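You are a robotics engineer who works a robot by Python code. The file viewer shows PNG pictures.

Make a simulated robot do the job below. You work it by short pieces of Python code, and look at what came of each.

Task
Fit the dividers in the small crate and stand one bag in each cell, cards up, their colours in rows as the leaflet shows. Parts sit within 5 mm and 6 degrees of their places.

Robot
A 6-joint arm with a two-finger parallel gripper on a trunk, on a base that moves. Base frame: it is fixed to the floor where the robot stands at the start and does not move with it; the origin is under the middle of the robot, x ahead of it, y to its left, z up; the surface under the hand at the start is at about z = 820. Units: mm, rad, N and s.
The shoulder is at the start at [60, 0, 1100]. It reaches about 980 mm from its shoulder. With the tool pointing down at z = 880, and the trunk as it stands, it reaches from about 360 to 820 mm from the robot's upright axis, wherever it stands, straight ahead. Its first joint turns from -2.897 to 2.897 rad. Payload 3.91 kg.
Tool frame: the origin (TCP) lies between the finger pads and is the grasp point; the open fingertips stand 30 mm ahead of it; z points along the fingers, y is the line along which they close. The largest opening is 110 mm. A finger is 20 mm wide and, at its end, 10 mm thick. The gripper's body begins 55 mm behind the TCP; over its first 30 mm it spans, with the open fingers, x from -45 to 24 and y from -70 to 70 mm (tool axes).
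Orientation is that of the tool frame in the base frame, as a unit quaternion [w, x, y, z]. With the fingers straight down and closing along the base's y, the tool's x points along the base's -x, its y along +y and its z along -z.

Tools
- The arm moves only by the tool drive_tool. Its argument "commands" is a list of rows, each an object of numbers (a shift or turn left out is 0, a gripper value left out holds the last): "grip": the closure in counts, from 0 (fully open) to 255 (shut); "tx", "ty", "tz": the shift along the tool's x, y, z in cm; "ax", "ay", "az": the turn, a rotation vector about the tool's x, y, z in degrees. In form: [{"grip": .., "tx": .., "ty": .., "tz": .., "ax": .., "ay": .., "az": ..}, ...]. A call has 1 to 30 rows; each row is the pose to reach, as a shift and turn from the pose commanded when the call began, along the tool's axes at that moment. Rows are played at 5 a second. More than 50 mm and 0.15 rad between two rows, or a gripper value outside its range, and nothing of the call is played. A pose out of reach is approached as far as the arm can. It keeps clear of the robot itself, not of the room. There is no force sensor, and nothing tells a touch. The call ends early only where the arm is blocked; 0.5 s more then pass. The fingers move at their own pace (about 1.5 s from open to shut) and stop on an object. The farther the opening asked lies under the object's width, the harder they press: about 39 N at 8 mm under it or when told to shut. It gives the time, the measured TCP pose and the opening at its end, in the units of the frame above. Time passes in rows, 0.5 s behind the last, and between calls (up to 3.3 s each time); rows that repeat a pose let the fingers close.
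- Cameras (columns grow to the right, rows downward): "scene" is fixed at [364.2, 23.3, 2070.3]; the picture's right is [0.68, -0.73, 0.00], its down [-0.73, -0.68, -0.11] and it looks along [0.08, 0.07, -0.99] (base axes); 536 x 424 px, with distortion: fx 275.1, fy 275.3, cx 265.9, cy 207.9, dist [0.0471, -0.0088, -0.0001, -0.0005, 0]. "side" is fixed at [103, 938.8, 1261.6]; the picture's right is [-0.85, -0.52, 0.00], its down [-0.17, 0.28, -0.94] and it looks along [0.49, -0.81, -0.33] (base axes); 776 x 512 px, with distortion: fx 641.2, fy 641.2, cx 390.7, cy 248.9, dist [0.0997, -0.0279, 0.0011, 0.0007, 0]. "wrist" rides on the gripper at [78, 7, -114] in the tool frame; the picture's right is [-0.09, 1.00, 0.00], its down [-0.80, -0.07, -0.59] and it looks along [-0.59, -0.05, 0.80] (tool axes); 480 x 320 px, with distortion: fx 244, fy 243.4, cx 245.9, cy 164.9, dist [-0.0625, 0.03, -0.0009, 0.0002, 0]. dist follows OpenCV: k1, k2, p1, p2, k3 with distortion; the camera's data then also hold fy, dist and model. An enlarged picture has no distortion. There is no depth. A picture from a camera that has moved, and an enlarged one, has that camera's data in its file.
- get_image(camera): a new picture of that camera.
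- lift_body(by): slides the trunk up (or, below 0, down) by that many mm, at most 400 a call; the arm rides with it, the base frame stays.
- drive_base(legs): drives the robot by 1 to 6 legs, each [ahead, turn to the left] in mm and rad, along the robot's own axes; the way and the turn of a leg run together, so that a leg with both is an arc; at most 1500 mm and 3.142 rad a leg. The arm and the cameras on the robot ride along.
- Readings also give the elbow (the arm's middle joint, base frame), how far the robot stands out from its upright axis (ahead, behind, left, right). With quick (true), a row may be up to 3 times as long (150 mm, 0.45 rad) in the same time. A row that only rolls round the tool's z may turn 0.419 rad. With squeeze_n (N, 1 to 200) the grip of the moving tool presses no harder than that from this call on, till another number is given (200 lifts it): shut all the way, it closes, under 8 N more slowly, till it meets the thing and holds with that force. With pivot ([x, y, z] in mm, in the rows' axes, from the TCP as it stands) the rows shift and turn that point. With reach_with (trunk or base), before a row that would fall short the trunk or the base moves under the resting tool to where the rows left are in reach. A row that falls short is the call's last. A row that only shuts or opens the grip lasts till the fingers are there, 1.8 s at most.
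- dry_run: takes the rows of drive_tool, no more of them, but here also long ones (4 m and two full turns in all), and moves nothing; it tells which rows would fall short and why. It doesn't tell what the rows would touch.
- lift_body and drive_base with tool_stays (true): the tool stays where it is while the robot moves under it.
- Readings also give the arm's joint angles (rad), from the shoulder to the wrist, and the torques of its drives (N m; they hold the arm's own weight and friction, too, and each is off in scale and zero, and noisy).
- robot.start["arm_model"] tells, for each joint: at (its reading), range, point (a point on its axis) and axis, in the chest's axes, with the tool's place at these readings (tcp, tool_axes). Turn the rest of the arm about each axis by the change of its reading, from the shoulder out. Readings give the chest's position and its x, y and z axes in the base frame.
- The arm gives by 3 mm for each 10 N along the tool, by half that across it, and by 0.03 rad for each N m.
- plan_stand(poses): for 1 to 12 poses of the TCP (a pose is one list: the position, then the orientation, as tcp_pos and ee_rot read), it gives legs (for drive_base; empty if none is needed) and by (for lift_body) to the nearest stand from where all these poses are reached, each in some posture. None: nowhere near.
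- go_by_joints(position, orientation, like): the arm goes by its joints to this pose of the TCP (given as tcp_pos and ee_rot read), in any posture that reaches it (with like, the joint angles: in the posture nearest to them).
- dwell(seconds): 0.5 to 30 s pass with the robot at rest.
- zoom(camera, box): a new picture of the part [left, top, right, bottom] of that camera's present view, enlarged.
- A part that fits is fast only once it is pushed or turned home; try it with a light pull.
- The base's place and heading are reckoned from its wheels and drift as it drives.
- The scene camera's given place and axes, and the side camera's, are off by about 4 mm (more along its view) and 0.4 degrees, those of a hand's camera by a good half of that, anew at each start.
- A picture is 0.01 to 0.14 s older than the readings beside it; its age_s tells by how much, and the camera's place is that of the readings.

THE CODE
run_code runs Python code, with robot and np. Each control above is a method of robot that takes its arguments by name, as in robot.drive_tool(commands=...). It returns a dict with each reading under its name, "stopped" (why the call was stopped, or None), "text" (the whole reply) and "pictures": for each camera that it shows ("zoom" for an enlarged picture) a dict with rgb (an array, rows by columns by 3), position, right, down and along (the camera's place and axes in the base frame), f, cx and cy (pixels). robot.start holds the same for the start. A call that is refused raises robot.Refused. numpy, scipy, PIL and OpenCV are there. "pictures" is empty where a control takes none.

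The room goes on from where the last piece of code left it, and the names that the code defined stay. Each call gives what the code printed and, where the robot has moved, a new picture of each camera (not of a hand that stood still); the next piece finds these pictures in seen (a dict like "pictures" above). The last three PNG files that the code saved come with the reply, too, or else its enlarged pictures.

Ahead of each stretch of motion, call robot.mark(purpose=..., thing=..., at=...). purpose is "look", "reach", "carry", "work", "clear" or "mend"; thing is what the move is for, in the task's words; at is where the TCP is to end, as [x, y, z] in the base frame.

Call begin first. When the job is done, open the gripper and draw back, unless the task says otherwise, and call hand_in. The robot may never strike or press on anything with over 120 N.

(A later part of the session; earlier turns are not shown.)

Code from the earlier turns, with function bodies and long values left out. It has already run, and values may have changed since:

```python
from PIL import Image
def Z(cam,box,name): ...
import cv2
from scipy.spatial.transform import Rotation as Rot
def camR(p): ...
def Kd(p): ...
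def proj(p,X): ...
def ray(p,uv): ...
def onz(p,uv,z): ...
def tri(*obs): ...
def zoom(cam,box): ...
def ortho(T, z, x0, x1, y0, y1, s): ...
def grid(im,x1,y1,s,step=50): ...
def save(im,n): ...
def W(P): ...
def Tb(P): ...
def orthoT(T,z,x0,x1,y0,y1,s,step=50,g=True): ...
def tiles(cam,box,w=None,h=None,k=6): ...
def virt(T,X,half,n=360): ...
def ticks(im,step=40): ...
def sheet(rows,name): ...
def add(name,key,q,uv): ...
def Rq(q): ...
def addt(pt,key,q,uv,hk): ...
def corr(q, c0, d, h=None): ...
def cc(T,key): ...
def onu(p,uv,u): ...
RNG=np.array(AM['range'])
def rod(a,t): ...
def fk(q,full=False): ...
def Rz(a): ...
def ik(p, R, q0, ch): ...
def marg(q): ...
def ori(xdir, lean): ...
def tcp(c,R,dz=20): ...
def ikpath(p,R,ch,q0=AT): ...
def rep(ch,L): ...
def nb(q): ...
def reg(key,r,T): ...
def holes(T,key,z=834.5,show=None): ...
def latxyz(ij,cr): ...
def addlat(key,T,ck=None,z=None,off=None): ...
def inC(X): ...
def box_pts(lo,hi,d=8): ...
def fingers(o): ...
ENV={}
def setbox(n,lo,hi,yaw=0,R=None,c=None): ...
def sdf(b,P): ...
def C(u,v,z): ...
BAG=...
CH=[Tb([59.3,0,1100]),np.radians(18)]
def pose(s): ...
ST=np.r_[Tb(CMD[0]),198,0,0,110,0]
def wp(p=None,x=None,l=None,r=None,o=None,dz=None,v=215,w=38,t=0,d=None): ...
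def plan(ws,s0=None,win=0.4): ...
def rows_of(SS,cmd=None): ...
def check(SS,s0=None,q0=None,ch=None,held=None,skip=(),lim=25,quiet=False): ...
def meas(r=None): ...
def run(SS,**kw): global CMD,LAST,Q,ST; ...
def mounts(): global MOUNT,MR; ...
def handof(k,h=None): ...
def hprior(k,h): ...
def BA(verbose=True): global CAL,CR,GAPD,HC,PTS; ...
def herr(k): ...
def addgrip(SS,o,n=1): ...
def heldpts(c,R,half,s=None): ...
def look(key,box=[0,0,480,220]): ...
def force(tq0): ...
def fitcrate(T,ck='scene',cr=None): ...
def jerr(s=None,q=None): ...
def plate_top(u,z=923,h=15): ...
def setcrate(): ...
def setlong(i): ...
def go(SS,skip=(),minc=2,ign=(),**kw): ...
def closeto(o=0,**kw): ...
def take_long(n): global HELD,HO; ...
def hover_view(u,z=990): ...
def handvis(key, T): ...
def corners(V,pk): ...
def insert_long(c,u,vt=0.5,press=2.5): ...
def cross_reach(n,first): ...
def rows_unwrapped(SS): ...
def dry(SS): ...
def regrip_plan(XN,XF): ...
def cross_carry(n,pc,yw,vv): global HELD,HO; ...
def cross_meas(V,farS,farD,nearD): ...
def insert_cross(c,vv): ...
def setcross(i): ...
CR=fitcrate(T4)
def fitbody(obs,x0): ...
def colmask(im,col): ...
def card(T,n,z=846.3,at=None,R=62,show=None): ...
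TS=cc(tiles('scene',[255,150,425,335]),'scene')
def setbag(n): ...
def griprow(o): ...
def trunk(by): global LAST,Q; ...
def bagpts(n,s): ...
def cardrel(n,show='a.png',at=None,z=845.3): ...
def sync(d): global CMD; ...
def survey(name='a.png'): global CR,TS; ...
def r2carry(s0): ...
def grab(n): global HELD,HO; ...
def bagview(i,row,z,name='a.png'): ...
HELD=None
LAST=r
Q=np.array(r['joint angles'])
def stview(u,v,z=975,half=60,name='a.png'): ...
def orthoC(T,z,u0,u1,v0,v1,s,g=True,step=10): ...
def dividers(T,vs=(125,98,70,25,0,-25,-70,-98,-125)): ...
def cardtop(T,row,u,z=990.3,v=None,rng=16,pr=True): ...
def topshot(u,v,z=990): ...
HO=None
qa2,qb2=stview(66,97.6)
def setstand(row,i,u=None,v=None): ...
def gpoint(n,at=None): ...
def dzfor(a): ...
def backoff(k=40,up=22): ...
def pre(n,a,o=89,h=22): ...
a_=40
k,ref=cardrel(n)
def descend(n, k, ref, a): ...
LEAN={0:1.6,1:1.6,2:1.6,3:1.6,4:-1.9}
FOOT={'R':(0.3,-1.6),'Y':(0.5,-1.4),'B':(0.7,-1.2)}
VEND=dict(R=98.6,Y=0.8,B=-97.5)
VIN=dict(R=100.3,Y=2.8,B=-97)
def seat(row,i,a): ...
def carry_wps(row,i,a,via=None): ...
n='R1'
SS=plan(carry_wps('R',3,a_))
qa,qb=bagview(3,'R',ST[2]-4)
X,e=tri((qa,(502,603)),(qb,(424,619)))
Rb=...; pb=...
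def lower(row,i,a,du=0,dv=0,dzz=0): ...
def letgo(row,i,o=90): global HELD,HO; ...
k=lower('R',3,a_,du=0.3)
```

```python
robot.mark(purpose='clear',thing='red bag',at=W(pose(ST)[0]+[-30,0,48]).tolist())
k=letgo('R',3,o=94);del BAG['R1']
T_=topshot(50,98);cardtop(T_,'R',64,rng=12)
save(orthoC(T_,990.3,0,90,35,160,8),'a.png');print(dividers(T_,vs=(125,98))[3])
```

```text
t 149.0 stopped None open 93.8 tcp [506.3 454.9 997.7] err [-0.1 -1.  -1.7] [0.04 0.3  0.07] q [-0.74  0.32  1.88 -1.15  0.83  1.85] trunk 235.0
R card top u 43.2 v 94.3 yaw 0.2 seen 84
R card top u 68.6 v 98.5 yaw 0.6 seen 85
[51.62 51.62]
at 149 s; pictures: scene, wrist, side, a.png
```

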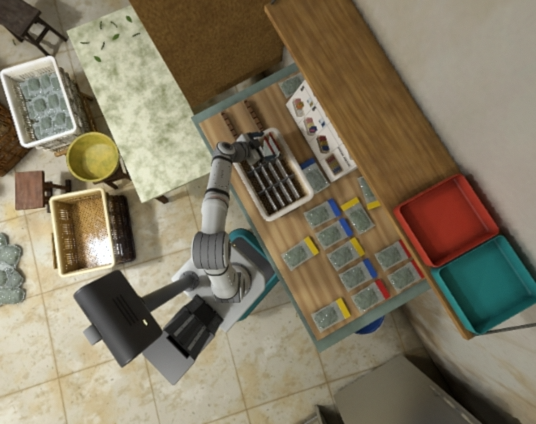

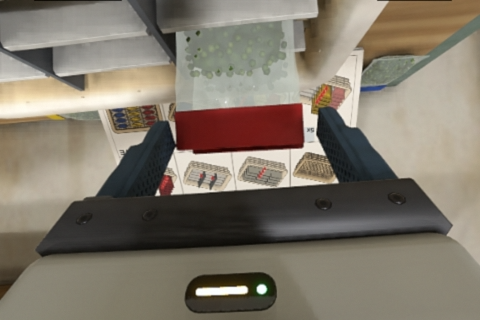

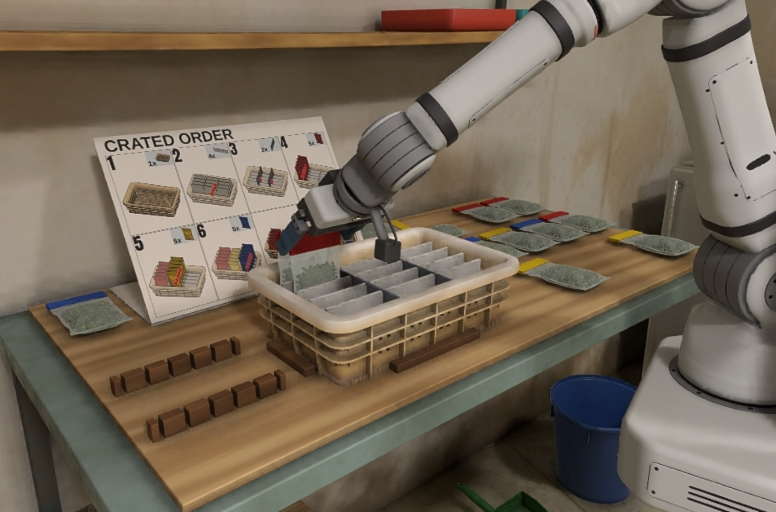

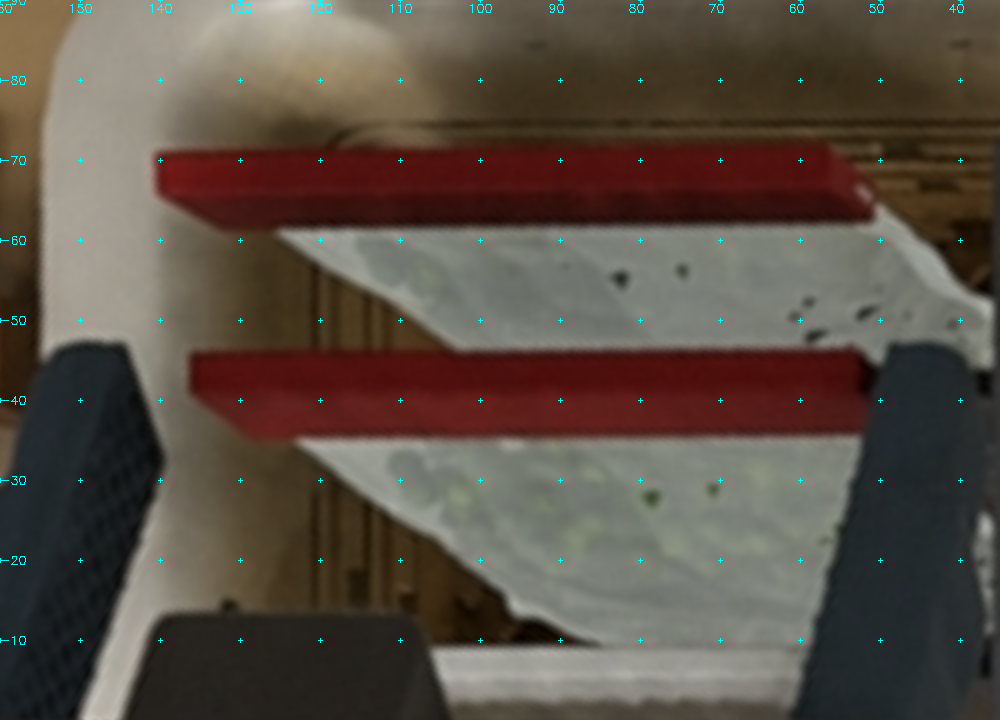

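```python
def cratecheck(show=None):
    global CR
    T=tiles('scene',[230,115,325,215]);Tc_=cc(T,'scene')
    im=orthoC(Tc_,922.8,-130,130,-190,190,4,g=False)
    # match rim and wall marks against the picture of the empty grid
    g0=cv2.cvtColor(REFIM,cv2.COLOR_RGB2GRAY).astype(np.float32);g1=cv2.cvtColor(im,cv2.COLOR_RGB2GRAY).astype(np.float32)
    hp=lambda g:cv2.GaussianBlur(g,(0,0),1.5)-cv2.GaussianBlur(g,(0,0),6)
    g0=hp(g0);g1=hp(g1);out=[]
    for nm,(u0,u1,v0,v1) in dict(farR=(90,124,-182,-130),nearR=(-124,-90,-182,-130),nearL=(-124,-90,130,182),farL=(90,124,130,182)).items():
        r0,r1,c0,c1=int((130-u1)*4),int((130-u0)*4),int((190-v1)*4),int((190-v0)*4)
        m=cv2.matchTemplate(g1[r0-20:r1+20,c0-20:c1+20],g0[r0:r1,c0:c1],cv2.TM_CCOEFF_NORMED);_,mx,_,loc=cv2.minMaxLoc(m)
        out.append('%s du %.2f dv %.2f (%.2f)'%(nm,(20-loc[1])/4,(20-loc[0])/4,mx))
    print('; '.join(out))
    if show: save(grid(im,130,190,4,20),show)
    return Tc_
REFIM=orthoC(TS,922.8,-130,130,-190,190,4,g=False)
Tc_=cratecheck('a.png');print((dividers(Tc_)-np.array([-54,-18,18,54])[:,None]).round(1))
```

```text
farR du 0.25 dv -0.25 (0.97); nearR du 0.00 dv 5.00 (0.23); nearL du 4.25 dv 3.25 (0.24); farL du 0.25 dv -0.25 (0.80)
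[[ 2.5 -2.1 -0.8 -0.5 -0.5 -0.5 -0.4 -0.2 -0.1]
 [ 0.9  1.5  1.9 -0.5 -0.4 -0.2 -0.2 -0.1 -0.1]
 [-0.8 -1.4 -0.6 -0.4 -0.4 -0.2 -0.1 -0.1  0. ]
 [-2.4 -2.4 -2.4  0.8  0.9  0.9  0.9  0.9  0.9]]
at 149 s; pictures: a.png
```

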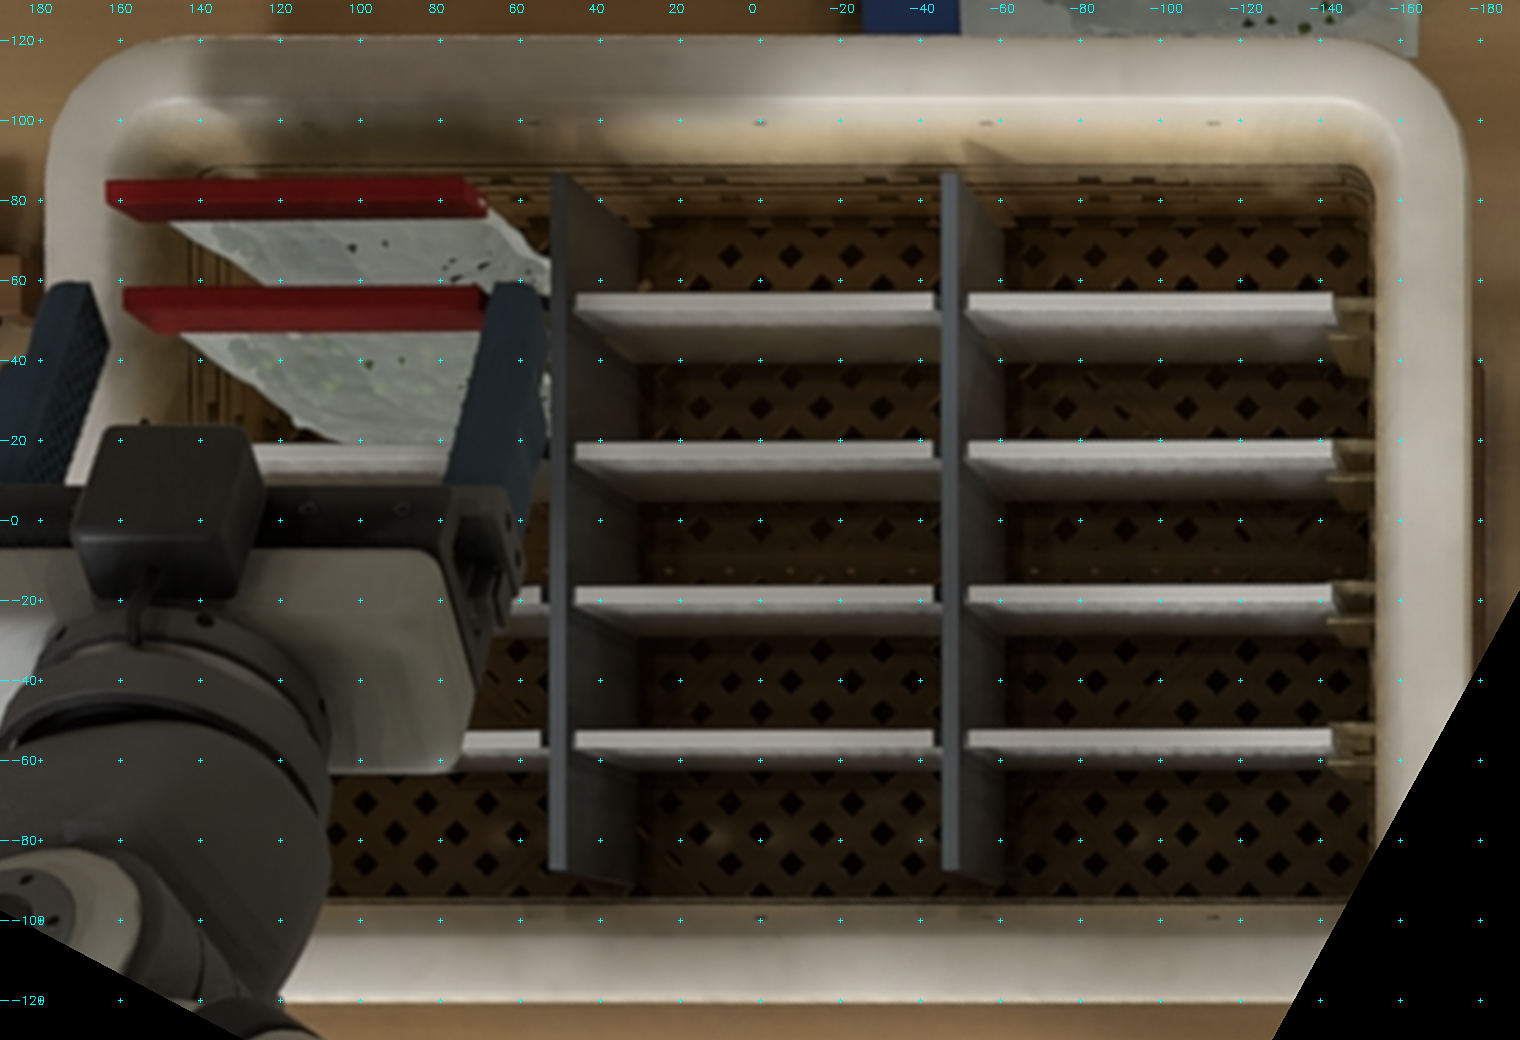

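```python
cand=[(365,272),(392,263),(445,294),(440,311),(443,351),(461,337),(453,383)]
PEA=[]
for sc in((346,377),(366,402)):
    rs=[(tri((qa,c_),(qb,sc)),c_) for c_ in cand];(X,e),c_=min(rs,key=lambda t:t[0][1][0]);loc=Rb.T@(Tb(X)-pb);PEA.append(loc);print(sc,c_,e,loc.round(1),[t[0][1][0] for t in rs])
def peas(T,row,top,show=None):
    # top=(u,v) of the card's top; returns the bag's middle (74 mm above its foot) and lean
    out=[]
    for loc in PEA:
        z=978+loc[2];s=8;im=orthoC(T,z,top[0]+loc[0]-9,top[0]+loc[0]+9,top[1]+loc[1]-4,top[1]+loc[1]+5,s,g=False).astype(float)[...,2]
        g=cv2.GaussianBlur(im,(0,0),5)-cv2.GaussianBlur(im,(0,0),14);g[:12]=g[-12:]=0;g[:,:8]=g[:,-8:]=0
        r_,c_=np.unravel_index(np.argmin(g),g.shape);out.append((top[0]+9-r_/s,top[1]+5-c_/s,loc[2],g.min()))
    out=np.array(out);u,v,h=out[:,:3].mean(0);tau=(top[0]-u)/(12.5-h);rho=(top[1]-v)/(12.5-h)
    return dict(peas=out.round(1).tolist(),lean=round(np.degrees(tau),1),mid_u=round(top[0]-tau*73.5,1),foot_u=round(top[0]-tau*147.5,1),roll=round(np.degrees(rho),1),mid_v=round(top[1]-rho*73.5,1))
print(peas(T_,'R',(43.2,94.3)));print(peas(T_,'R',(68.6,98.5)))
p_=topshot(40.42,98.6)[0];p_['rgb']=np.array(Image.open('819_zoom.png').convert('RGB'));k=cardtop([p_],'R',66,rng=10);print(peas([p_],'R',k[:2]));print(peas([p_],'R',(39.4,97.3)))
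for nm,q_,tp in(('R2 first',qb2,(63.7,99.1)),): print(nm,peas([q_],'R',tp))
```

```text
(346, 377) (365, 272) [0.1, 0.1] [ -5.2  -2.2 -37.8] [0.1, 2.7, 10.1, 10.2, 12.1, 13.7, 14.5]
(366, 402) (392, 263) [0.0, 0.0] [ -4.4 -10.7 -37. ] [2.8, 0.0, 7.5, 7.6, 9.5, 11.1, 11.9]
{'peas': [[41.3, 95.0, -37.8, -33.8], [41.4, 95.3, -37.0, -21.5]], 'lean': np.float64(2.1), 'mid_u': np.float64(40.5), 'foot_u': np.float64(37.8), 'roll': np.float64(-1.0), 'mid_v': np.float64(95.6)}
{'peas': [[70.0, 99.1, -37.8, -39.0], [70.0, 99.4, -37.0, -23.6]], 'lean': np.float64(-1.6), 'mid_u': np.float64(70.6), 'foot_u': np.float64(72.7), 'roll': np.float64(-0.9), 'mid_v': np.float64(99.6)}
Traceback (most recent call last):
  File "code84", line 16, in <module>
    p_=topshot(40.42,98.6)[0];p_['rgb']=np.array(Image.open('819_zoom.png').convert('RGB'));k=cardtop([p_],'R',66,rng=10);print(peas([p_],'R',k[:2]));print(peas([p_],'R',(39.4,97.3)))
                                                 ~~~~~~~~~~^^^^^^^^^^^^^^^^
FileNotFoundError: [Errno 2] No such file or directory: '819_zoom.png'
at 149 s; pictures: 829_zoom.png
```

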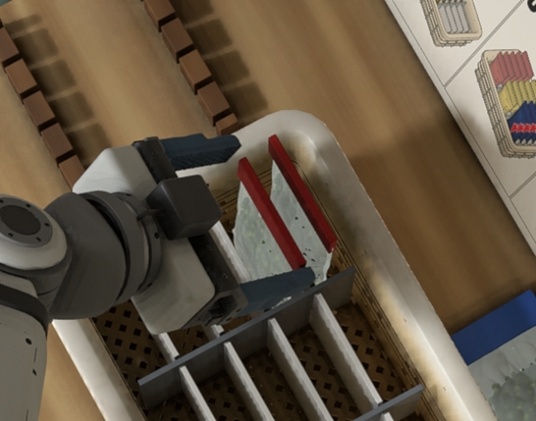

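```python
PEA=[p+np.array([0.5,0,0]) for p in PEA]
FOOT={'R':{0:1.0,1:1.3,2:1.3,3:.8,4:-.9}};FOOT['Y']=FOOT['B']=FOOT['R']
LEAN={0:1.9,1:1.9,2:1.9,3:2.0,4:-1.9}
VNOM=dict(R=98,Y=0,B=-98);EPS=1.2
BIAS=np.array([0.3,1.1])
def seat(row,i,a):
    tau=LEAN[i];ub=-72+36*i+FOOT[row][i];t=np.radians(tau)
    return ub+139*np.sin(t),843+139*np.cos(t),91.75-a-tau,ub+147.5*np.sin(t)
def carry_wps(row,i,a,via=None,lift=38):
    ug,zg,l,ut=seat(row,i,a);y2=np.degrees(CR[3]);sh=-2.4*np.sign(LEAN[i]);lr=np.radians(l)
    x=180+y2+EPS/np.tan(lr);ro=EPS/np.sin(lr);vg=VNOM[row]-1.4+BIAS[1]+0.5;ug+=BIAS[0]
    w=[wp(d=[0,0,lift],v=140)]+(via or [])
    vv=-190 if row!='B' else -225
    w+=[wp(p=C(ug+sh-12,vv,zg+116),x=x,r=ro,l=l-(14 if row!='B' else 8),v=235,w=41),wp(p=C(ug+sh,vg,zg+114),l=l,v=235,w=41),wp(p=C(ug+sh,vg,zg+92),v=110)]
    return w
def lower(row,i,a,du=0,dv=0,dzz=0):
    ug,zg,l,ut=seat(row,i,a);sh=-2.4*np.sign(LEAN[i]);tq0=np.array(LAST['joint torques']);vg=VNOM[row]-1.4+BIAS[1]+dv;ug+=BIAS[0]+du
    SS=plan([wp(p=C(ug+sh,vg+.3,zg+28),v=95),wp(p=C(ug,vg,zg+7),v=50),wp(p=C(ug,vg,zg-0.3+dzz),v=25)])
    qs,b,e=check(SS);bad=[k for k,v in b.items() if v[0]<1 and k[0]!='held'];assert not bad,bad
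    r=run(SS);print('force',force(tq0),'want top u %.1f'%ut)
    return cardtop(topshot(ut,VNOM[row]),row,ut,rng=12)
def rest(row,i,T=None):
    u=-72+36*i;T=T or topshot(u,VNOM[row]);k=cardtop(T,row,u+(4 if i<4 else -3),rng=15,pr=False)
    if not k: print(row,i,'card not seen');return None
    p=peas(T,row,k[:2]);print(row,i,'top %+.1f %+.1f yaw %.1f seen %.0f'%(k[0]-u,k[1]-VNOM[row],k[2],k[3]),'| lean',p['lean'],'mid %+.1f %+.1f'%(p['mid_u']-u,k[1]+1.5-VNOM[row]),'foot %+.1f'%(p['foot_u']-u),'pea',[q[3] for q in p['peas']])
    return k
def letgo(row,i,o=90):
    global HELD,HO
    r=closeto(o);HELD=None;HO=None;k=rest(row,i);setstand(row,i,*(k[:2] if k else (None,None)));return k
def reach(n,a,o=89,via=None,**kw):
    SS=plan([backoff()]+(via or [wp(p=C(-10,-215,1020),l=15,r=0,w=60,v=280)])+pre(n,a,o))
    assert dry(SS)
    robot.mark(purpose='reach',thing=dict(R='red',Y='yellow',B='blue')[n[0]]+' bag',at=W(pose(SS[-1])[0]-[0,0,22]).tolist())
    r=go(SS,quick=True,**kw);return cardrel(n)
n='R3';a_=30
k,ref=reach(n,a_)
```

```text
would fall short: row 19 (row 19: joint 5 at its end (1 is at the shoulder); short by 10.0 mm and 0.017 rad; another posture of the arm reaches the last pose; with reach_with the robot looks for a place from which the rows are in reach)
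Traceback (most recent call last):
  File "code85", line 37, in <module>
    k,ref=reach(n,a_)
          ~~~~~^^^^^^
  File "code85", line 33, in reach
    assert dry(SS)
           ~~~^^^^
AssertionError
at 149 s; pictures: scene, wrist, side
```

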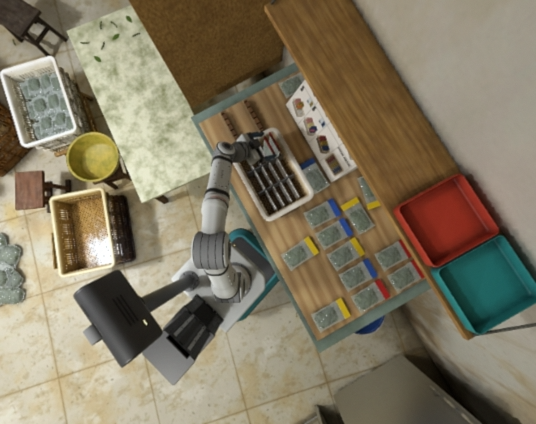

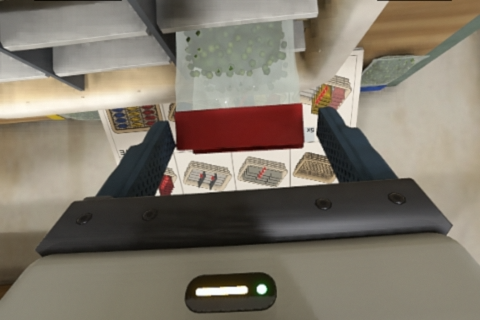

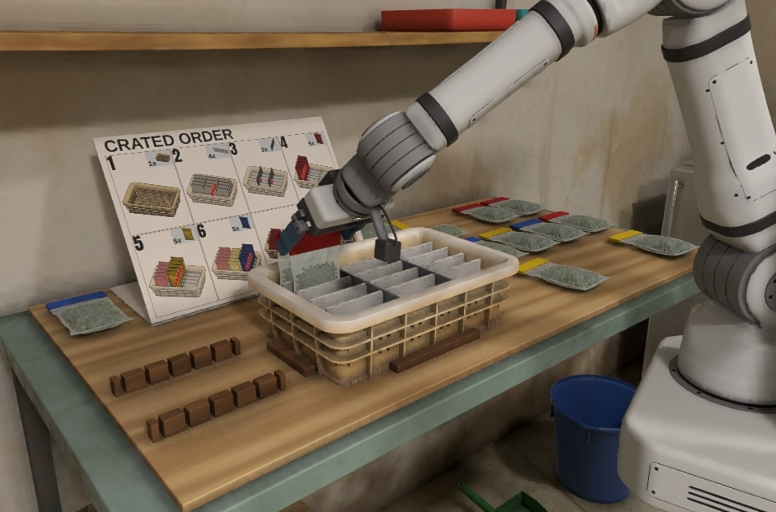

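```python
import inspect
print(RNG)
def tryq(p,x,l,dz=28,z=None,q0=None,ch=None):
    s=np.array([*p,x,l,0,90,dz]);pp,R=pose(s);ch=ch or [CH[0].copy(),CH[1]]
    if z: ch[0][2]=z
    best=None
    for q0_ in ([q0] if q0 is not None else [Q,np.array([-.7,.6,0,1.5,0.5,1.4,0]),np.array([-.4,.6,0,1.5,0,1.4,0])]):
        q,e=ik(pp,R,q0_,ch)
        if best is None or (e<0.5,marg(q))>(best[1]<0.5,marg(best[0])): best=(q,e)
    return best
for n in ['R3','Y1','Y2','Y3','B1','B2','B3']:
    for z in (900,950,1000,1050):
        o=[]
        for a in (25,30,35,40):
            G=gpoint(n);q,e=tryq(G,180+BAG[n][2],-a,dzfor(a),z);q2,e2=tryq(G+[10,0,45],180+BAG[n][2],-a,dzfor(a),z)
            o.append('a%d: %.2f/%.2f q4 %.2f e%.0f'%(a,q[5],q2[5],q2[3],e+e2))
        print(n,z,' | '.join(o))
```

```text
[[-2.86  2.86]
 [-1.47  2.06]
 [ 0.    0.  ]
 [ 0.03  2.57]
 [-2.86  2.86]
 [-2.01  2.01]
 [-3.    3.  ]]
R3 900 a25: 1.79/1.96 q4 0.48 e0 | a30: 1.93/2.16 q4 0.23 e13 | a35: 2.13/2.14 q4 0.38 e21 | a40: 2.13/2.21 q4 0.36 e48
R3 950 a25: 1.68/1.82 q4 0.64 e0 | a30: 1.82/2.00 q4 0.42 e0 | a35: 1.99/2.05 q4 0.44 e9 | a40: 2.19/2.14 q4 0.40 e39
R3 1000 a25: 1.59/1.71 q4 0.73 e0 | a30: 1.73/1.87 q4 0.55 e0 | a35: 1.89/1.97 q4 0.48 e2 | a40: 2.10/2.05 q4 0.44 e27
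R3 1050 a25: 1.52/1.62 q4 0.78 e0 | a30: 1.66/1.78 q4 0.61 e0 | a35: 1.83/1.99 q4 0.32 e0 | a40: 2.04/2.15 q4 0.13 e30
Y1 900 a25: 1.30/1.42 q4 1.86 e0 | a30: 1.38/1.50 q4 1.81 e0 | a35: 1.47/1.59 q4 1.76 e0 | a40: 1.55/1.67 q4 1.72 e0
Y1 950 a25: 1.17/1.29 q4 1.92 e0 | a30: 1.27/1.38 q4 1.86 e0 | a35: 1.36/1.47 q4 1.81 e0 | a40: 1.44/1.56 q4 1.76 e0
Y1 1000 a25: 1.06/1.18 q4 1.96 e0 | a30: 1.15/1.27 q4 1.90 e0 | a35: 1.25/1.36 q4 1.85 e0 | a40: 1.34/1.45 q4 1.80 e0
Y1 1050 a25: 0.95/1.06 q4 1.98 e0 | a30: 1.05/1.16 q4 1.92 e0 | a35: 1.15/1.26 q4 1.87 e0 | a40: 1.25/1.35 q4 1.81 e0
Y2 900 a25: 1.61/1.73 q4 1.06 e0 | a30: 1.72/1.85 q4 0.97 e0 | a35: 1.84/1.97 q4 0.86 e0 | a40: 1.95/2.09 q4 0.75 e0
Y2 950 a25: 1.51/1.62 q4 1.13 e0 | a30: 1.62/1.74 q4 1.04 e0 | a35: 1.74/1.86 q4 0.94 e0 | a40: 1.86/1.98 q4 0.84 e0
Y2 1000 a25: 1.42/1.52 q4 1.18 e0 | a30: 1.54/1.64 q4 1.09 e0 | a35: 1.66/1.76 q4 0.99 e0 | a40: 1.78/1.89 q4 0.88 e0
Y2 1050 a25: 1.34/1.44 q4 1.21 e0 | a30: 1.46/1.56 q4 1.12 e0 | a35: 1.58/1.68 q4 1.02 e0 | a40: 1.71/1.81 q4 0.91 e0
Y3 900 a25: 1.36/1.48 q4 1.54 e0 | a30: 1.45/1.56 q4 1.49 e0 | a35: 1.54/1.65 q4 1.44 e0 | a40: 1.62/1.73 q4 1.39 e0
Y3 950 a25: 1.26/1.37 q4 1.60 e0 | a30: 1.35/1.46 q4 1.54 e0 | a35: 1.44/1.54 q4 1.49 e0 | a40: 1.53/1.63 q4 1.44 e0
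Y3 1000 a25: 1.16/1.27 q4 1.64 e0 | a30: 1.26/1.36 q4 1.58 e0 | a35: 1.35/1.45 q4 1.53 e0 | a40: 1.44/1.54 q4 1.47 e0
Y3 1050 a25: 1.07/1.17 q4 1.66 e0 | a30: 1.17/1.27 q4 1.60 e0 | a35: 1.27/1.36 q4 1.54 e0 | a40: 1.37/1.46 q4 1.49 e0
B1 900 a25: 1.59/1.71 q4 1.11 e0 | a30: 1.71/1.83 q4 1.02 e0 | a35: 1.82/1.95 q4 0.92 e0 | a40: 1.93/2.07 q4 0.82 e0
B1 950 a25: 1.49/1.61 q4 1.18 e0 | a30: 1.61/1.72 q4 1.09 e0 | a35: 1.72/1.84 q4 1.00 e0 | a40: 1.84/1.96 q4 0.90 e0
B1 1000 a25: 1.40/1.51 q4 1.23 e0 | a30: 1.52/1.63 q4 1.14 e0 | a35: 1.64/1.75 q4 1.04 e0 | a40: 1.76/1.87 q4 0.94 e0
B1 1050 a25: 1.32/1.42 q4 1.26 e0 | a30: 1.44/1.54 q4 1.16 e0 | a35: 1.57/1.66 q4 1.07 e0 | a40: 1.69/1.79 q4 0.96 e0
B2 900 a25: 1.59/1.71 q4 1.12 e0 | a30: 1.70/1.83 q4 1.03 e0 | a35: 1.82/1.94 q4 0.94 e0 | a40: 1.93/2.06 q4 0.84 e0
B2 950 a25: 1.49/1.60 q4 1.19 e0 | a30: 1.61/1.72 q4 1.10 e0 | a35: 1.72/1.84 q4 1.01 e0 | a40: 1.84/1.96 q4 0.91 e0
B2 1000 a25: 1.40/1.50 q4 1.24 e0 | a30: 1.52/1.62 q4 1.15 e0 | a35: 1.64/1.74 q4 1.06 e0 | a40: 1.76/1.86 q4 0.96 e0
B2 1050 a25: 1.32/1.42 q4 1.27 e0 | a30: 1.44/1.54 q4 1.18 e0 | a35: 1.56/1.66 q4 1.08 e0 | a40: 1.69/1.78 q4 0.98 e0
B3 900 a25: 1.67/1.80 q4 0.87 e0 | a30: 1.79/1.93 q4 0.75 e0 | a35: 1.92/2.07 q4 0.60 e0 | a40: 2.05/2.25 q4 0.38 e0
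B3 950 a25: 1.57/1.69 q4 0.96 e0 | a30: 1.70/1.82 q4 0.85 e0 | a35: 1.82/1.95 q4 0.72 e0 | a40: 1.95/2.10 q4 0.56 e0
B3 1000 a25: 1.49/1.59 q4 1.02 e0 | a30: 1.61/1.72 q4 0.91 e0 | a35: 1.74/1.85 q4 0.78 e0 | a40: 1.87/2.00 q4 0.64 e0
B3 1050 a25: 1.41/1.51 q4 1.05 e0 | a30: 1.54/1.64 q4 0.94 e0 | a35: 1.67/1.77 q4 0.82 e0 | a40: 1.81/1.91 q4 0.67 e0
at 149 s; pictures: none, as the robot has not moved
```

```python
def placeq(row,i,a,z,h=0,q0=None):
    ug,zg,l,ut=seat(row,i,a);return tryq(C(ug,VNOM[row],zg+h),179.3,l,dzfor(a),z,q0=Q if q0 is None else q0)
for row,i in [('R',2),('R',0),('Y',4),('Y',2),('Y',0),('B',4),('B',2),('B',0)]:
    for z in (950,1000,1050):
        o=[]
        for a in (30,35,40):
            q,e=placeq(row,i,a,z);q2,e2=placeq(row,i,a,z,114)
            o.append('a%d: j2 %.2f/%.2f j4 %.2f/%.2f j5 %.2f/%.2f j6 %.2f/%.2f e%.0f'%(a,q[1],q2[1],q[3],q2[3],q[4],q2[4],q[5],q2[5],e+e2))
        print(row,i,z,' | '.join(o))
```

```text
R 2 950 a30: j2 0.31/0.18 j4 2.00/1.84 j5 -1.39/-1.20 j6 0.95/1.03 e0 | a35: j2 0.29/0.17 j4 1.97/1.79 j5 -1.27/-1.08 j6 0.90/1.02 e0 | a40: j2 0.28/0.17 j4 1.93/1.75 j5 -1.13/-0.95 j6 0.87/1.02 e0
R 2 1000 a30: j2 0.39/0.23 j4 2.04/1.92 j5 -1.48/-1.28 j6 0.93/0.99 e0 | a35: j2 0.37/0.22 j4 2.01/1.88 j5 -1.36/-1.15 j6 0.87/0.96 e0 | a40: j2 0.36/0.21 j4 1.98/1.84 j5 -1.24/-1.02 j6 0.82/0.95 e0
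R 2 1050 a30: j2 0.49/0.29 j4 2.07/1.98 j5 -1.57/-1.36 j6 0.93/0.96 e0 | a35: j2 0.46/0.28 j4 2.05/1.95 j5 -1.47/-1.24 j6 0.85/0.91 e0 | a40: j2 0.44/0.27 j4 2.02/1.91 j5 -1.35/-1.11 j6 0.79/0.89 e0
R 0 950 a30: j2 0.27/0.12 j4 2.07/1.91 j5 -1.31/-1.17 j6 1.05/1.15 e0 | a35: j2 0.24/0.12 j4 2.04/1.87 j5 -1.21/-1.06 j6 1.01/1.13 e0 | a40: j2 0.23/0.11 j4 2.01/1.83 j5 -1.10/-0.95 j6 0.97/1.12 e0
R 0 1000 a30: j2 0.35/0.18 j4 2.11/1.99 j5 -1.39/-1.22 j6 1.03/1.11 e0 | a35: j2 0.33/0.16 j4 2.09/1.95 j5 -1.29/-1.12 j6 0.96/1.07 e0 | a40: j2 0.30/0.15 j4 2.06/1.92 j5 -1.19/-1.01 j6 0.91/1.05 e0
R 0 1050 a30: j2 0.45/0.24 j4 2.14/2.05 j5 -1.46/-1.29 j6 1.01/1.06 e0 | a35: j2 0.42/0.22 j4 2.12/2.02 j5 -1.38/-1.19 j6 0.93/1.02 e0 | a40: j2 0.39/0.21 j4 2.10/1.99 j5 -1.28/-1.08 j6 0.87/0.98 e0
Y 4 950 a30: j2 0.21/0.05 j4 2.19/2.04 j5 -1.68/-1.39 j6 0.83/0.84 e0 | a35: j2 0.19/0.04 j4 2.16/1.99 j5 -1.55/-1.24 j6 0.76/0.82 e0 | a40: j2 0.18/0.04 j4 2.12/1.94 j5 -1.39/-1.08 j6 0.71/0.82 e0
Y 4 1000 a30: j2 0.31/0.11 j4 2.24/2.12 j5 -1.81/-1.52 j6 0.86/0.83 e0 | a35: j2 0.28/0.10 j4 2.21/2.08 j5 -1.69/-1.36 j6 0.77/0.78 e0 | a40: j2 0.26/0.09 j4 2.17/2.03 j5 -1.55/-1.20 j6 0.70/0.76 e0
Y 4 1050 a30: j2 0.42/0.19 j4 2.26/2.18 j5 -1.92/-1.65 j6 0.89/0.83 e0 | a35: j2 0.39/0.17 j4 2.24/2.14 j5 -1.83/-1.51 j6 0.79/0.76 e0 | a40: j2 0.36/0.15 j4 2.21/2.10 j5 -1.71/-1.34 j6 0.70/0.72 e0
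Y 2 950 a30: j2 0.13/-0.03 j4 2.26/2.09 j5 -1.51/-1.25 j6 0.87/0.93 e0 | a35: j2 0.11/-0.04 j4 2.23/2.04 j5 -1.38/-1.11 j6 0.81/0.92 e0 | a40: j2 0.09/-0.04 j4 2.19/2.00 j5 -1.23/-0.97 j6 0.77/0.91 e0
Y 2 1000 a30: j2 0.23/0.02 j4 2.31/2.17 j5 -1.64/-1.36 j6 0.87/0.89 e0 | a35: j2 0.20/0.01 j4 2.28/2.13 j5 -1.52/-1.22 j6 0.79/0.86 e0 | a40: j2 0.18/0.01 j4 2.25/2.09 j5 -1.38/-1.07 j6 0.73/0.84 e0
Y 2 1050 a30: j2 0.35/0.10 j4 2.34/2.24 j5 -1.76/-1.48 j6 0.89/0.87 e0 | a35: j2 0.31/0.08 j4 2.31/2.21 j5 -1.67/-1.34 j6 0.80/0.82 e0 | a40: j2 0.29/0.07 j4 2.29/2.17 j5 -1.55/-1.19 j6 0.71/0.78 e0
Y 0 950 a30: j2 0.07/-0.10 j4 2.34/2.16 j5 -1.40/-1.20 j6 0.99/1.09 e0 | a35: j2 0.04/-0.11 j4 2.31/2.12 j5 -1.29/-1.08 j6 0.93/1.06 e0 | a40: j2 0.02/-0.11 j4 2.28/2.08 j5 -1.17/-0.97 j6 0.89/1.05 e0
Y 0 1000 a30: j2 0.18/-0.04 j4 2.39/2.25 j5 -1.50/-1.28 j6 0.97/1.04 e0 | a35: j2 0.14/-0.06 j4 2.36/2.21 j5 -1.41/-1.16 j6 0.90/1.00 e0 | a40: j2 0.12/-0.07 j4 2.34/2.17 j5 -1.30/-1.04 j6 0.84/0.97 e0
Y 0 1050 a30: j2 0.30/0.04 j4 2.42/2.32 j5 -1.61/-1.37 j6 0.97/1.00 e0 | a35: j2 0.26/0.02 j4 2.40/2.29 j5 -1.53/-1.26 j6 0.88/0.95 e0 | a40: j2 0.23/-0.00 j4 2.38/2.25 j5 -1.44/-1.14 j6 0.80/0.90 e0
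B 4 950 a30: j2 0.05/-0.14 j4 2.41/2.23 j5 -1.89/-1.47 j6 0.73/0.69 e0 | a35: j2 0.03/-0.14 j4 2.37/2.18 j5 -1.74/-1.27 j6 0.64/0.67 e0 | a40: j2 0.01/-0.14 j4 2.32/2.13 j5 -1.54/-1.07 j6 0.58/0.67 e0
B 4 1000 a30: j2 0.17/-0.07 j4 2.45/2.32 j5 -2.05/-1.66 j6 0.80/0.69 e0 | a35: j2 0.14/-0.08 j4 2.42/2.27 j5 -1.94/-1.46 j6 0.69/0.64 e0 | a40: j2 0.12/-0.08 j4 2.38/2.22 j5 -1.79/-1.25 j6 0.59/0.61 e0
B 4 1050 a30: j2 0.31/0.02 j4 2.48/2.39 j5 -2.18/-1.84 j6 0.88/0.72 e0 | a35: j2 0.27/0.00 j4 2.45/2.35 j5 -2.11/-1.68 j6 0.76/0.64 e0 | a40: j2 0.24/-0.01 j4 2.42/2.30 j5 -2.00/-1.48 j6 0.64/0.58 e0
B 2 950 a30: j2 -0.06/-0.24 j4 2.48/2.29 j5 -1.67/-1.28 j6 0.76/0.80 e0 | a35: j2 -0.08/-0.24 j4 2.44/2.24 j5 -1.51/-1.11 j6 0.69/0.79 e0 | a40: j2 -0.09/-0.24 j4 2.40/2.19 j5 -1.33/-0.95 j6 0.64/0.79 e0
B 2 1000 a30: j2 0.07/-0.18 j4 2.54/2.38 j5 -1.85/-1.44 j6 0.79/0.76 e0 | a35: j2 0.03/-0.19 j4 2.50/2.34 j5 -1.72/-1.27 j6 0.70/0.73 e0 | a40: j2 0.01/-0.19 j4 2.46/2.29 j5 -1.56/-1.09 j6 0.62/0.71 e0
B 2 1050 a30: j2 0.22/-0.09 j4 2.57/2.46 j5 -2.01/-1.61 j6 0.86/0.76 e0 | a35: j2 0.17/-0.11 j4 2.54/2.42 j5 -1.92/-1.45 j6 0.74/0.69 e0 | a40: j2 0.14/-0.12 j4 2.51/2.38 j5 -1.81/-1.27 j6 0.64/0.65 e0
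B 0 950 a30: j2 -0.15/-0.35 j4 2.57/2.37 j5 -1.49/-1.21 j6 0.91/1.00 e0 | a35: j2 -0.18/-0.35 j4 2.54/2.32 j5 -1.37/-1.08 j6 0.85/0.98 e0 | a40: j2 -0.20/-0.35 j4 2.50/2.27 j5 -1.23/-0.95 j6 0.79/0.97 e0
B 0 1000 a30: j2 -0.01/-0.28 j4 2.64/2.47 j5 -1.64/-1.32 j6 0.91/0.95 e0 | a35: j2 -0.05/-0.29 j4 2.60/2.43 j5 -1.54/-1.19 j6 0.82/0.91 e0 | a40: j2 -0.09/-0.30 j4 2.57/2.38 j5 -1.42/-1.05 j6 0.75/0.88 e0
B 0 1050 a30: j2 0.16/-0.19 j4 2.67/2.55 j5 -1.80/-1.45 j6 0.94/0.92 e0 | a35: j2 0.10/-0.21 j4 2.65/2.51 j5 -1.73/-1.32 j6 0.84/0.86 e0 | a40: j2 0.06/-0.23 j4 2.62/2.47 j5 -1.64/-1.18 j6 0.74/0.81 e0
at 149 s; pictures: none, as the robot has not moved
```

```python
def ride(by):
    global LAST,Q
    r=robot.lift_body(by=by);LAST=r;Q=np.array(r['joint angles']);z=1185-r['trunk travel left (down, up)'][1]
    sync(np.array([0,0,z-CH[0][2]]));CH[0][2]=z
    pm,Rm=meas(r);p,R=pose(ST)
    print('t',r['time'],r['stopped'],'trunk z',z,'err',(pm-p).round(1),np.degrees(Rot.from_matrix(Rm@R.T).as_rotvec()).round(2),'jerr',jerr())
    return r
def pre(n,a,o=89,h=22):
    G=gpoint(n);an=BAG[n][2];d=np.array([np.cos(np.radians(an)),np.sin(np.radians(an)),0])
    return [wp(p=G+d*6+[0,0,h+50],x=180+an,l=-a+4*np.sign(a),r=0,o=o,dz=dzfor(a),w=55,v=260),wp(p=G+d*3+[0,0,h],l=-a,v=110)]
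def reach(n,a,o=89,via=None,back=True,**kw):
    SS=plan(([backoff()] if back else [])+(via or [wp(p=C(-10,-215,1020),l=15,r=0,w=60,v=280)])+pre(n,a,o))
    assert dry(SS)
    robot.mark(purpose='reach',thing=dict(R='red',Y='yellow',B='blue')[n[0]]+' bag',at=W(pose(SS[-1])[0]-[0,0,22]).tolist())
    r=go(SS,quick=True,**kw);return cardrel(n)
s0=ST.copy();s0[2]+=50
SS=plan([wp(p=C(-10,-215,1030),l=15,r=0,w=60,v=280)]+pre('R3',30),s0=s0)
check(SS,s0=s0,ch=[CH[0]+[0,0,50],CH[1]]);
print(pose(ST)[0],meas()[0])
```

```text
rows 20 ik err 0.0 joint margin 0.22 max dq/row 0.30 min|q6| 0.68 min q4 0.66 end q [ 0.78  1.17  0.66 -0.23  1.78 -0.46]
  near: arm-shelf -4@13, fing-B3c 12@19, fing-R3c 12@19, fing-board 25@19
[506.36 455.96 999.39] [506.3  454.92 997.7 ]
at 149 s; pictures: none, as the robot has not moved
```

```python
print(ENV['shelf'])
ch=[CH[0]+[0,0,50],CH[1]]
qs,b,e=check(SS,s0=s0,ch=ch,quiet=True)
for s,q in zip(SS,qs):
    pts=fk(q,True)[2]@Rz(ch[1]).T+ch[0];print(s.round(0),pts[3].round(0),pts[4].round(0),pts[5].round(0),(sdf(ENV['shelf'],pts[[3,4,5]])).round(0))
```

```text
(array([ 813. ,  200. , 1274.5]), array([127. , 600. ,  45.5]), array([[1., 0., 0.],
       [0., 1., 0.],
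       [0., 0., 1.]]))
[ 525.  442. 1032.  179.   49.    0.   94.   28.] [ 189.  166. 1373.] [ 248.  268. 1334.] [ 351.  444. 1186.] [500. 438. 338.]
[ 518.  402. 1031.  179.   44.    0.   94.   28.] [ 178.  135. 1384.] [ 244.  234. 1346.] [ 356.  404. 1198.] [512. 443. 331.]
[ 509.  347. 1031.  179.   38.    0.   94.   28.] [ 161.   96. 1395.] [ 236.  188. 1358.] [ 366.  349. 1215.] [530. 452. 321.]
[ 499.  293. 1031.  179.   32.    0.   94.   28.] [ 141.   63. 1400.] [ 226.  147. 1367.] [ 377.  294. 1228.] [551. 462. 309.]
[ 490.  238. 1031.  179.   26.    0.   94.   28.] [ 119.   41. 1402.] [ 216.  112. 1372.] [ 389.  239. 1240.] [573. 473. 297.]
[ 481.  184. 1030.  179.   20.    0.   94.   28.] [ 101.   30. 1402.] [ 209.   86. 1375.] [ 403.  185. 1249.] [591. 480. 283.]
[ 483.  133. 1025.  179.   14.    0.   94.   28.] [ 101.   33. 1402.] [ 217.   69. 1376.] [ 426.  134. 1251.] [591. 472. 260.]
[ 498.   87. 1015.  179.   10.    0.   93.   28.] [ 125.   38. 1402.] [ 245.   56. 1374.] [ 459.   87. 1245.] [567. 444. 227.]
[ 518.   42. 1004.  179.    6.    0.   93.   27.] [ 162.   37. 1399.] [ 282.   39. 1368.] [ 496.   42. 1235.] [530. 407. 190.]
[538.  -3. 992. 180.   2.   0.  92.  27.] [ 202.   28. 1392.] [ 321.   17. 1360.] [ 532.   -3. 1224.] [490. 367. 154.]
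[558. -47. 981. 180.  -3.   0.  92.  27.] [ 243.   13. 1380.] [ 361.   -9. 1348.] [ 569.  -47. 1212.] [447. 327. 118.]
[578. -92. 969. 180.  -7.   0.  91.  27.] [ 282.   -8. 1362.] [ 399.  -38. 1332.] [ 606.  -92. 1199.] [406. 287.  85.]
[ 598. -137.  957.  180.  -11.    0.   91.   27.] [ 320.  -31. 1338.] [ 436.  -69. 1311.] [ 642. -137. 1185.] [366. 250.  62.]
[ 619. -181.  946.  180.  -15.    0.   90.   27.] [ 356.  -57. 1306.] [ 470. -101. 1285.] [ 679. -182. 1169.] [330. 216.  60.]
[ 639. -226.  934.  180.  -19.    0.   90.   27.] [ 390.  -84. 1265.] [ 503. -134. 1253.] [ 715. -226. 1153.] [296. 183.  76.]
[ 658. -269.  922.  180.  -23.    0.   89.   26.] [ 421. -111. 1212.] [ 533. -165. 1212.] [ 749. -269. 1135.] [265. 154.  94.]
[ 668. -294.  906.  180.  -26.    0.   89.   26.] [ 442. -128. 1163.] [ 552. -184. 1172.] [ 771. -294. 1113.] [253. 145. 116.]
[ 670. -299.  886.  180.  -28.    0.   89.   26.] [ 450. -133. 1139.] [ 561. -189. 1148.] [ 779. -299. 1090.] [253. 149. 139.]
[ 669. -299.  871.  180.  -30.    0.   89.   26.] [ 454. -134. 1127.] [ 565. -190. 1134.] [ 783. -299. 1072.] [253. 154. 157.]
[ 668. -299.  865.  180.  -30.    0.   89.   26.] [ 455. -134. 1123.] [ 566. -190. 1129.] [ 784. -299. 1065.] [254. 156. 164.]
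at 149 s; pictures: none, as the robot has not moved
```

```python
via=[wp(p=C(-10,-225,1020),l=15,r=0,w=60,v=280),wp(p=[560,-110,925],l=-3,w=60,v=280)]
s0=ST.copy();s0[2]+=50
qs,b,e=check(plan(via+pre('R3',30),s0=s0),s0=s0,ch=[CH[0]+[0,0,50],CH[1]])
assert min(v[0] for v in b.values())>8
robot.mark(purpose='clear',thing='red bag',at=W(pose(s0)[0]).tolist())
ride(50)
k,ref=reach('R3',30,via=via,back=False)
```

```text
rows 20 ik err 0.0 joint margin 0.22 max dq/row 0.30 min|q6| 0.66 min q4 0.66 end q [ 0.78  1.17  0.66 -0.23  1.78 -0.46]
  near: fing-B3c 12@19, fing-R3c 12@19, arm-shelf 21@15, fing-board 25@19
t 150.2 None trunk z 1000.0 err [-0.8 -0.4 -2.1] [-0.02  0.29 -0.08] jerr [ 1.6 -0.7  3.   2.9 -2.7 -3.9]
every row is in reach
rows 20 ik err 0.0 joint margin 0.22 max dq/row 0.30 min|q6| 0.66 min q4 0.66 end q [ 0.78  1.17  0.66 -0.23  1.78 -0.46]
  near: fing-B3c 12@19, fing-R3c 12@19, arm-shelf 21@15, fing-board 25@19
t 154.8 stopped None open 89.8 tcp [ 681.1 -300.9  888. ] err [-0.3 -1.7  0.2] [ 0.04 -0.06 -0.32] q [ 0.78  1.17  0.65 -0.23  1.79 -0.46] trunk 185.0
R3 {'c': array([ 661.4, -298.8]), 'a': np.float64(0.5), 'h': np.float64(25.7), 'w': np.float64(83.6), 'fill': np.float64(1.01)} hand ref [ 668.1 -300.5  865.6] cmd [ 668.3 -299.3  865. ] card-hand [-6.7  1.7] hand yaw 0.0
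at 155 s; pictures: scene, wrist, side, a.png
```

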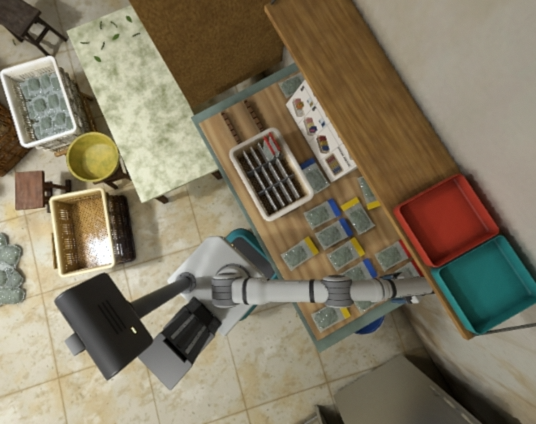

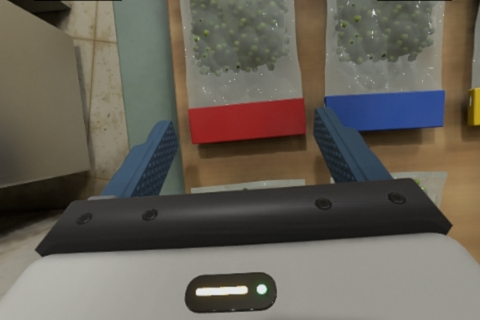

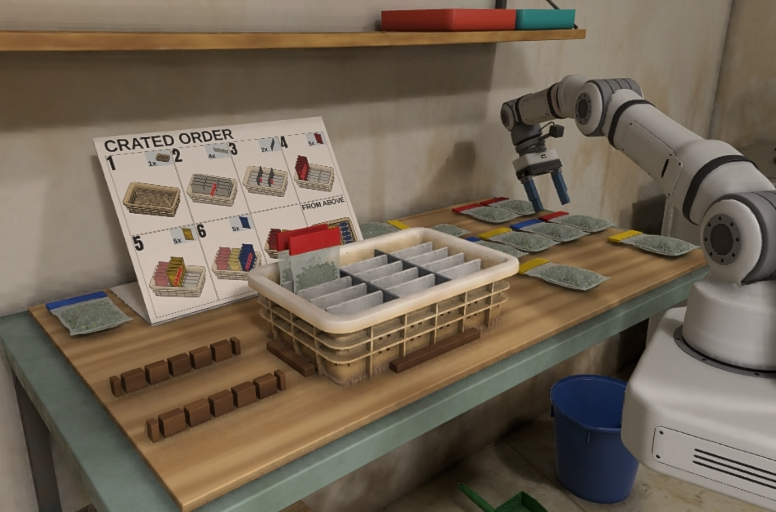

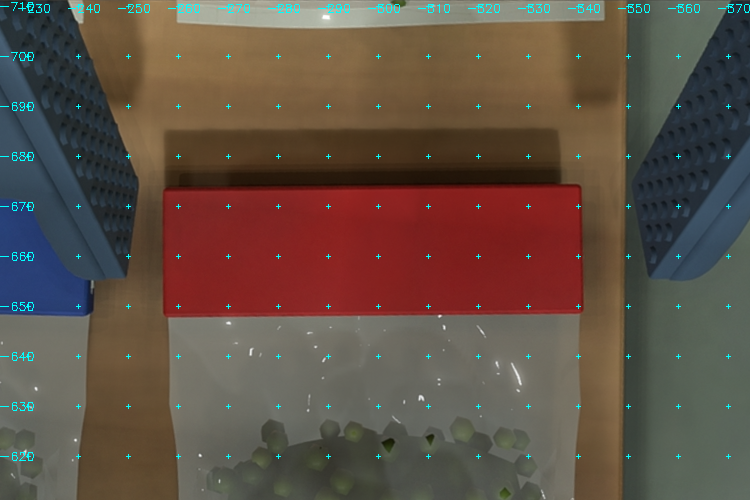

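```python
n='R3';a=30
descend(n,k,ref,a);grab(n)
via=[wp(p=[560,-150,975],l=3,v=235,w=41)]
SS=plan(carry_wps('R',2,a,via));check(SS);dry(SS)
```

```text
rows 4 ik err 0.0 joint margin 0.23 max dq/row 0.02 min|q6| 1.73 min q4 0.67 end q [ 0.78  1.17  0.71 -0.23  1.73 -0.45]
  near: fing-B3c 1@3, fing-R3c 2@3, fing-board 3@3, fing-table 14@3, fing-R5 22@3, fing-R4 23@3
t 156.0 stopped None open 89.8 tcp [ 676.7 -299.3  864.5] err [-1.7 -1.  -1.3] [ 0.04 -0.06 -0.32] q [ 0.78  1.17  0.72 -0.23  1.72 -0.45] trunk 185.0
t 156.9 stopped None open 83.4 tcp [ 677.  -299.5  864.9] err [-1.5 -1.1 -0.9] [ 0.01  0.16 -0.31] q [ 0.78  1.17  0.71 -0.23  1.73 -0.45] trunk 185.0
rows 23 ik err 0.0 joint margin 0.17 max dq/row 0.43 min|q6| 0.50 min q4 0.71 end q [-0.86  0.25  1.96 -1.32  0.97  2.04]
  near: held-board 3@0, fing-B3c 4@0, fing-board 6@0, held-rimL 10@22, held-B3 11@2, held-X1 12@22, held-table 14@0, held-B3c 14@0, arm-shelf 14@4, fing-table 17@0, held-D1 18@22, held-D2 19@22, held-rimR 22@13, fing-R5 24@0, fing-R4 25@0
would fall short: row 13, 14, 15, 16, 17, 18, 19, 20, 21, 22, 23 (row 13: the arm would meet the robot's body; short by 23.0 mm and 0.052 rad; another posture of the arm reaches the last pose; with reach_with the robot looks for a place from which the rows are in reach)
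at 157 s; pictures: scene, wrist, side
```

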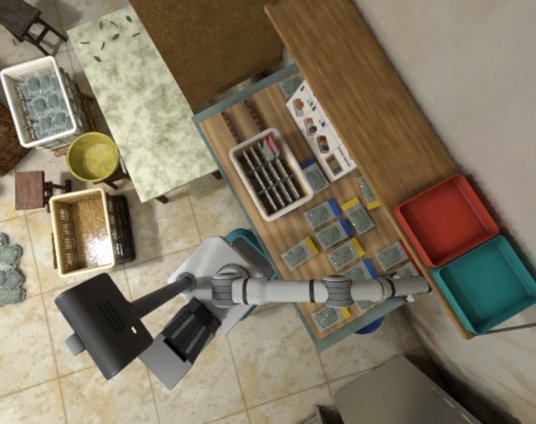

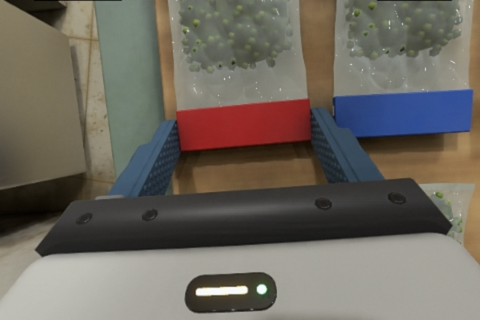

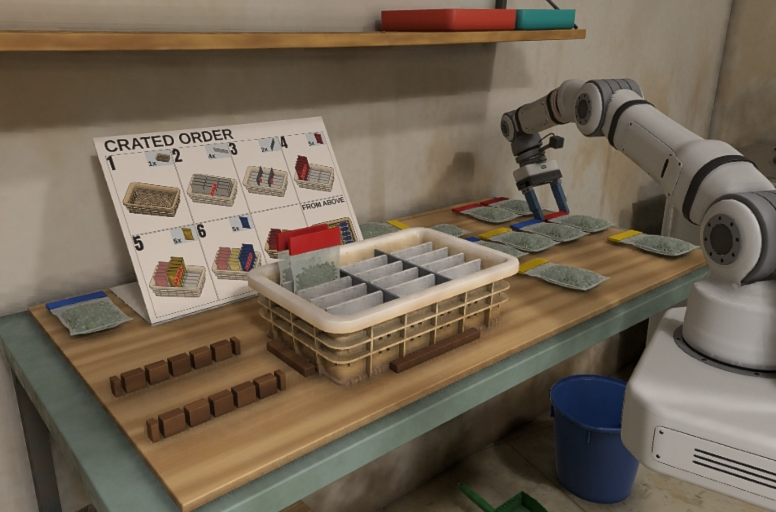

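```python
def carry_wps(row,i,a,via=None,lift=45,du=35,de=35,vv=None):
    ug,zg,l,ut=seat(row,i,a);y2=np.degrees(CR[3]);sh=-2.4*np.sign(LEAN[i]);lr=np.radians(l)
    x=180+y2+EPS/np.tan(lr);ro=EPS/np.sin(lr);vg=VNOM[row]-1.4+BIAS[1]+0.5;ug+=BIAS[0]
    w=[wp(d=[0,0,lift],v=140)]+(via or [])
    vv=vv or (-190 if row!='B' else -250)
    w+=[wp(p=C(min(ug+sh+du,75),vv,zg+108),x=x,r=ro,l=l-de,v=235,w=41),wp(p=C(ug+sh,vg,zg+114),l=l,v=235,w=41),wp(p=C(ug+sh,vg,zg+92),v=110)]
    return w
IGN=[('held','board'),('fing','board')]
def carry(n,row,i,a,via=None,ign=(),move=True,**kw):
    SS=plan(carry_wps(row,i,a,via,**kw))
    if not move:
        qs,b,e=check(SS);print('min j2 %.2f'%qs[:,1].min());return dry(SS)
    assert dry(SS)
    ug,zg,l,ut=seat(row,i,a);s=SS[-1].copy();s[2]=zg
    robot.mark(purpose='carry',thing=dict(R='red',Y='yellow',B='blue')[row]+' bag',at=W(pose(s)[0]).tolist())
    return go(SS,ign=IGN+list(ign))
via=[wp(p=[575,-150,965],l=-3,v=235,w=41)]
carry('R3','R',2,30,via,move=False)
```

```text
rows 23 ik err 0.0 joint margin 0.25 max dq/row 0.29 min|q6| 0.73 min q4 0.71 end q [-0.86  0.25  1.96 -1.32  0.97  2.04]
  near: held-board 3@0, fing-B3c 4@0, fing-board 6@0, arm-shelf 9@5, held-rimL 10@22, held-X1 12@22, held-B3 14@2, held-table 14@0, held-B3c 14@0, fing-table 17@0, held-D1 18@22, held-D2 19@22, fing-R5 24@0, fing-R4 25@0
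min j2 -0.14
every row is in reach
at 157 s; pictures: scene, wrist, side
```

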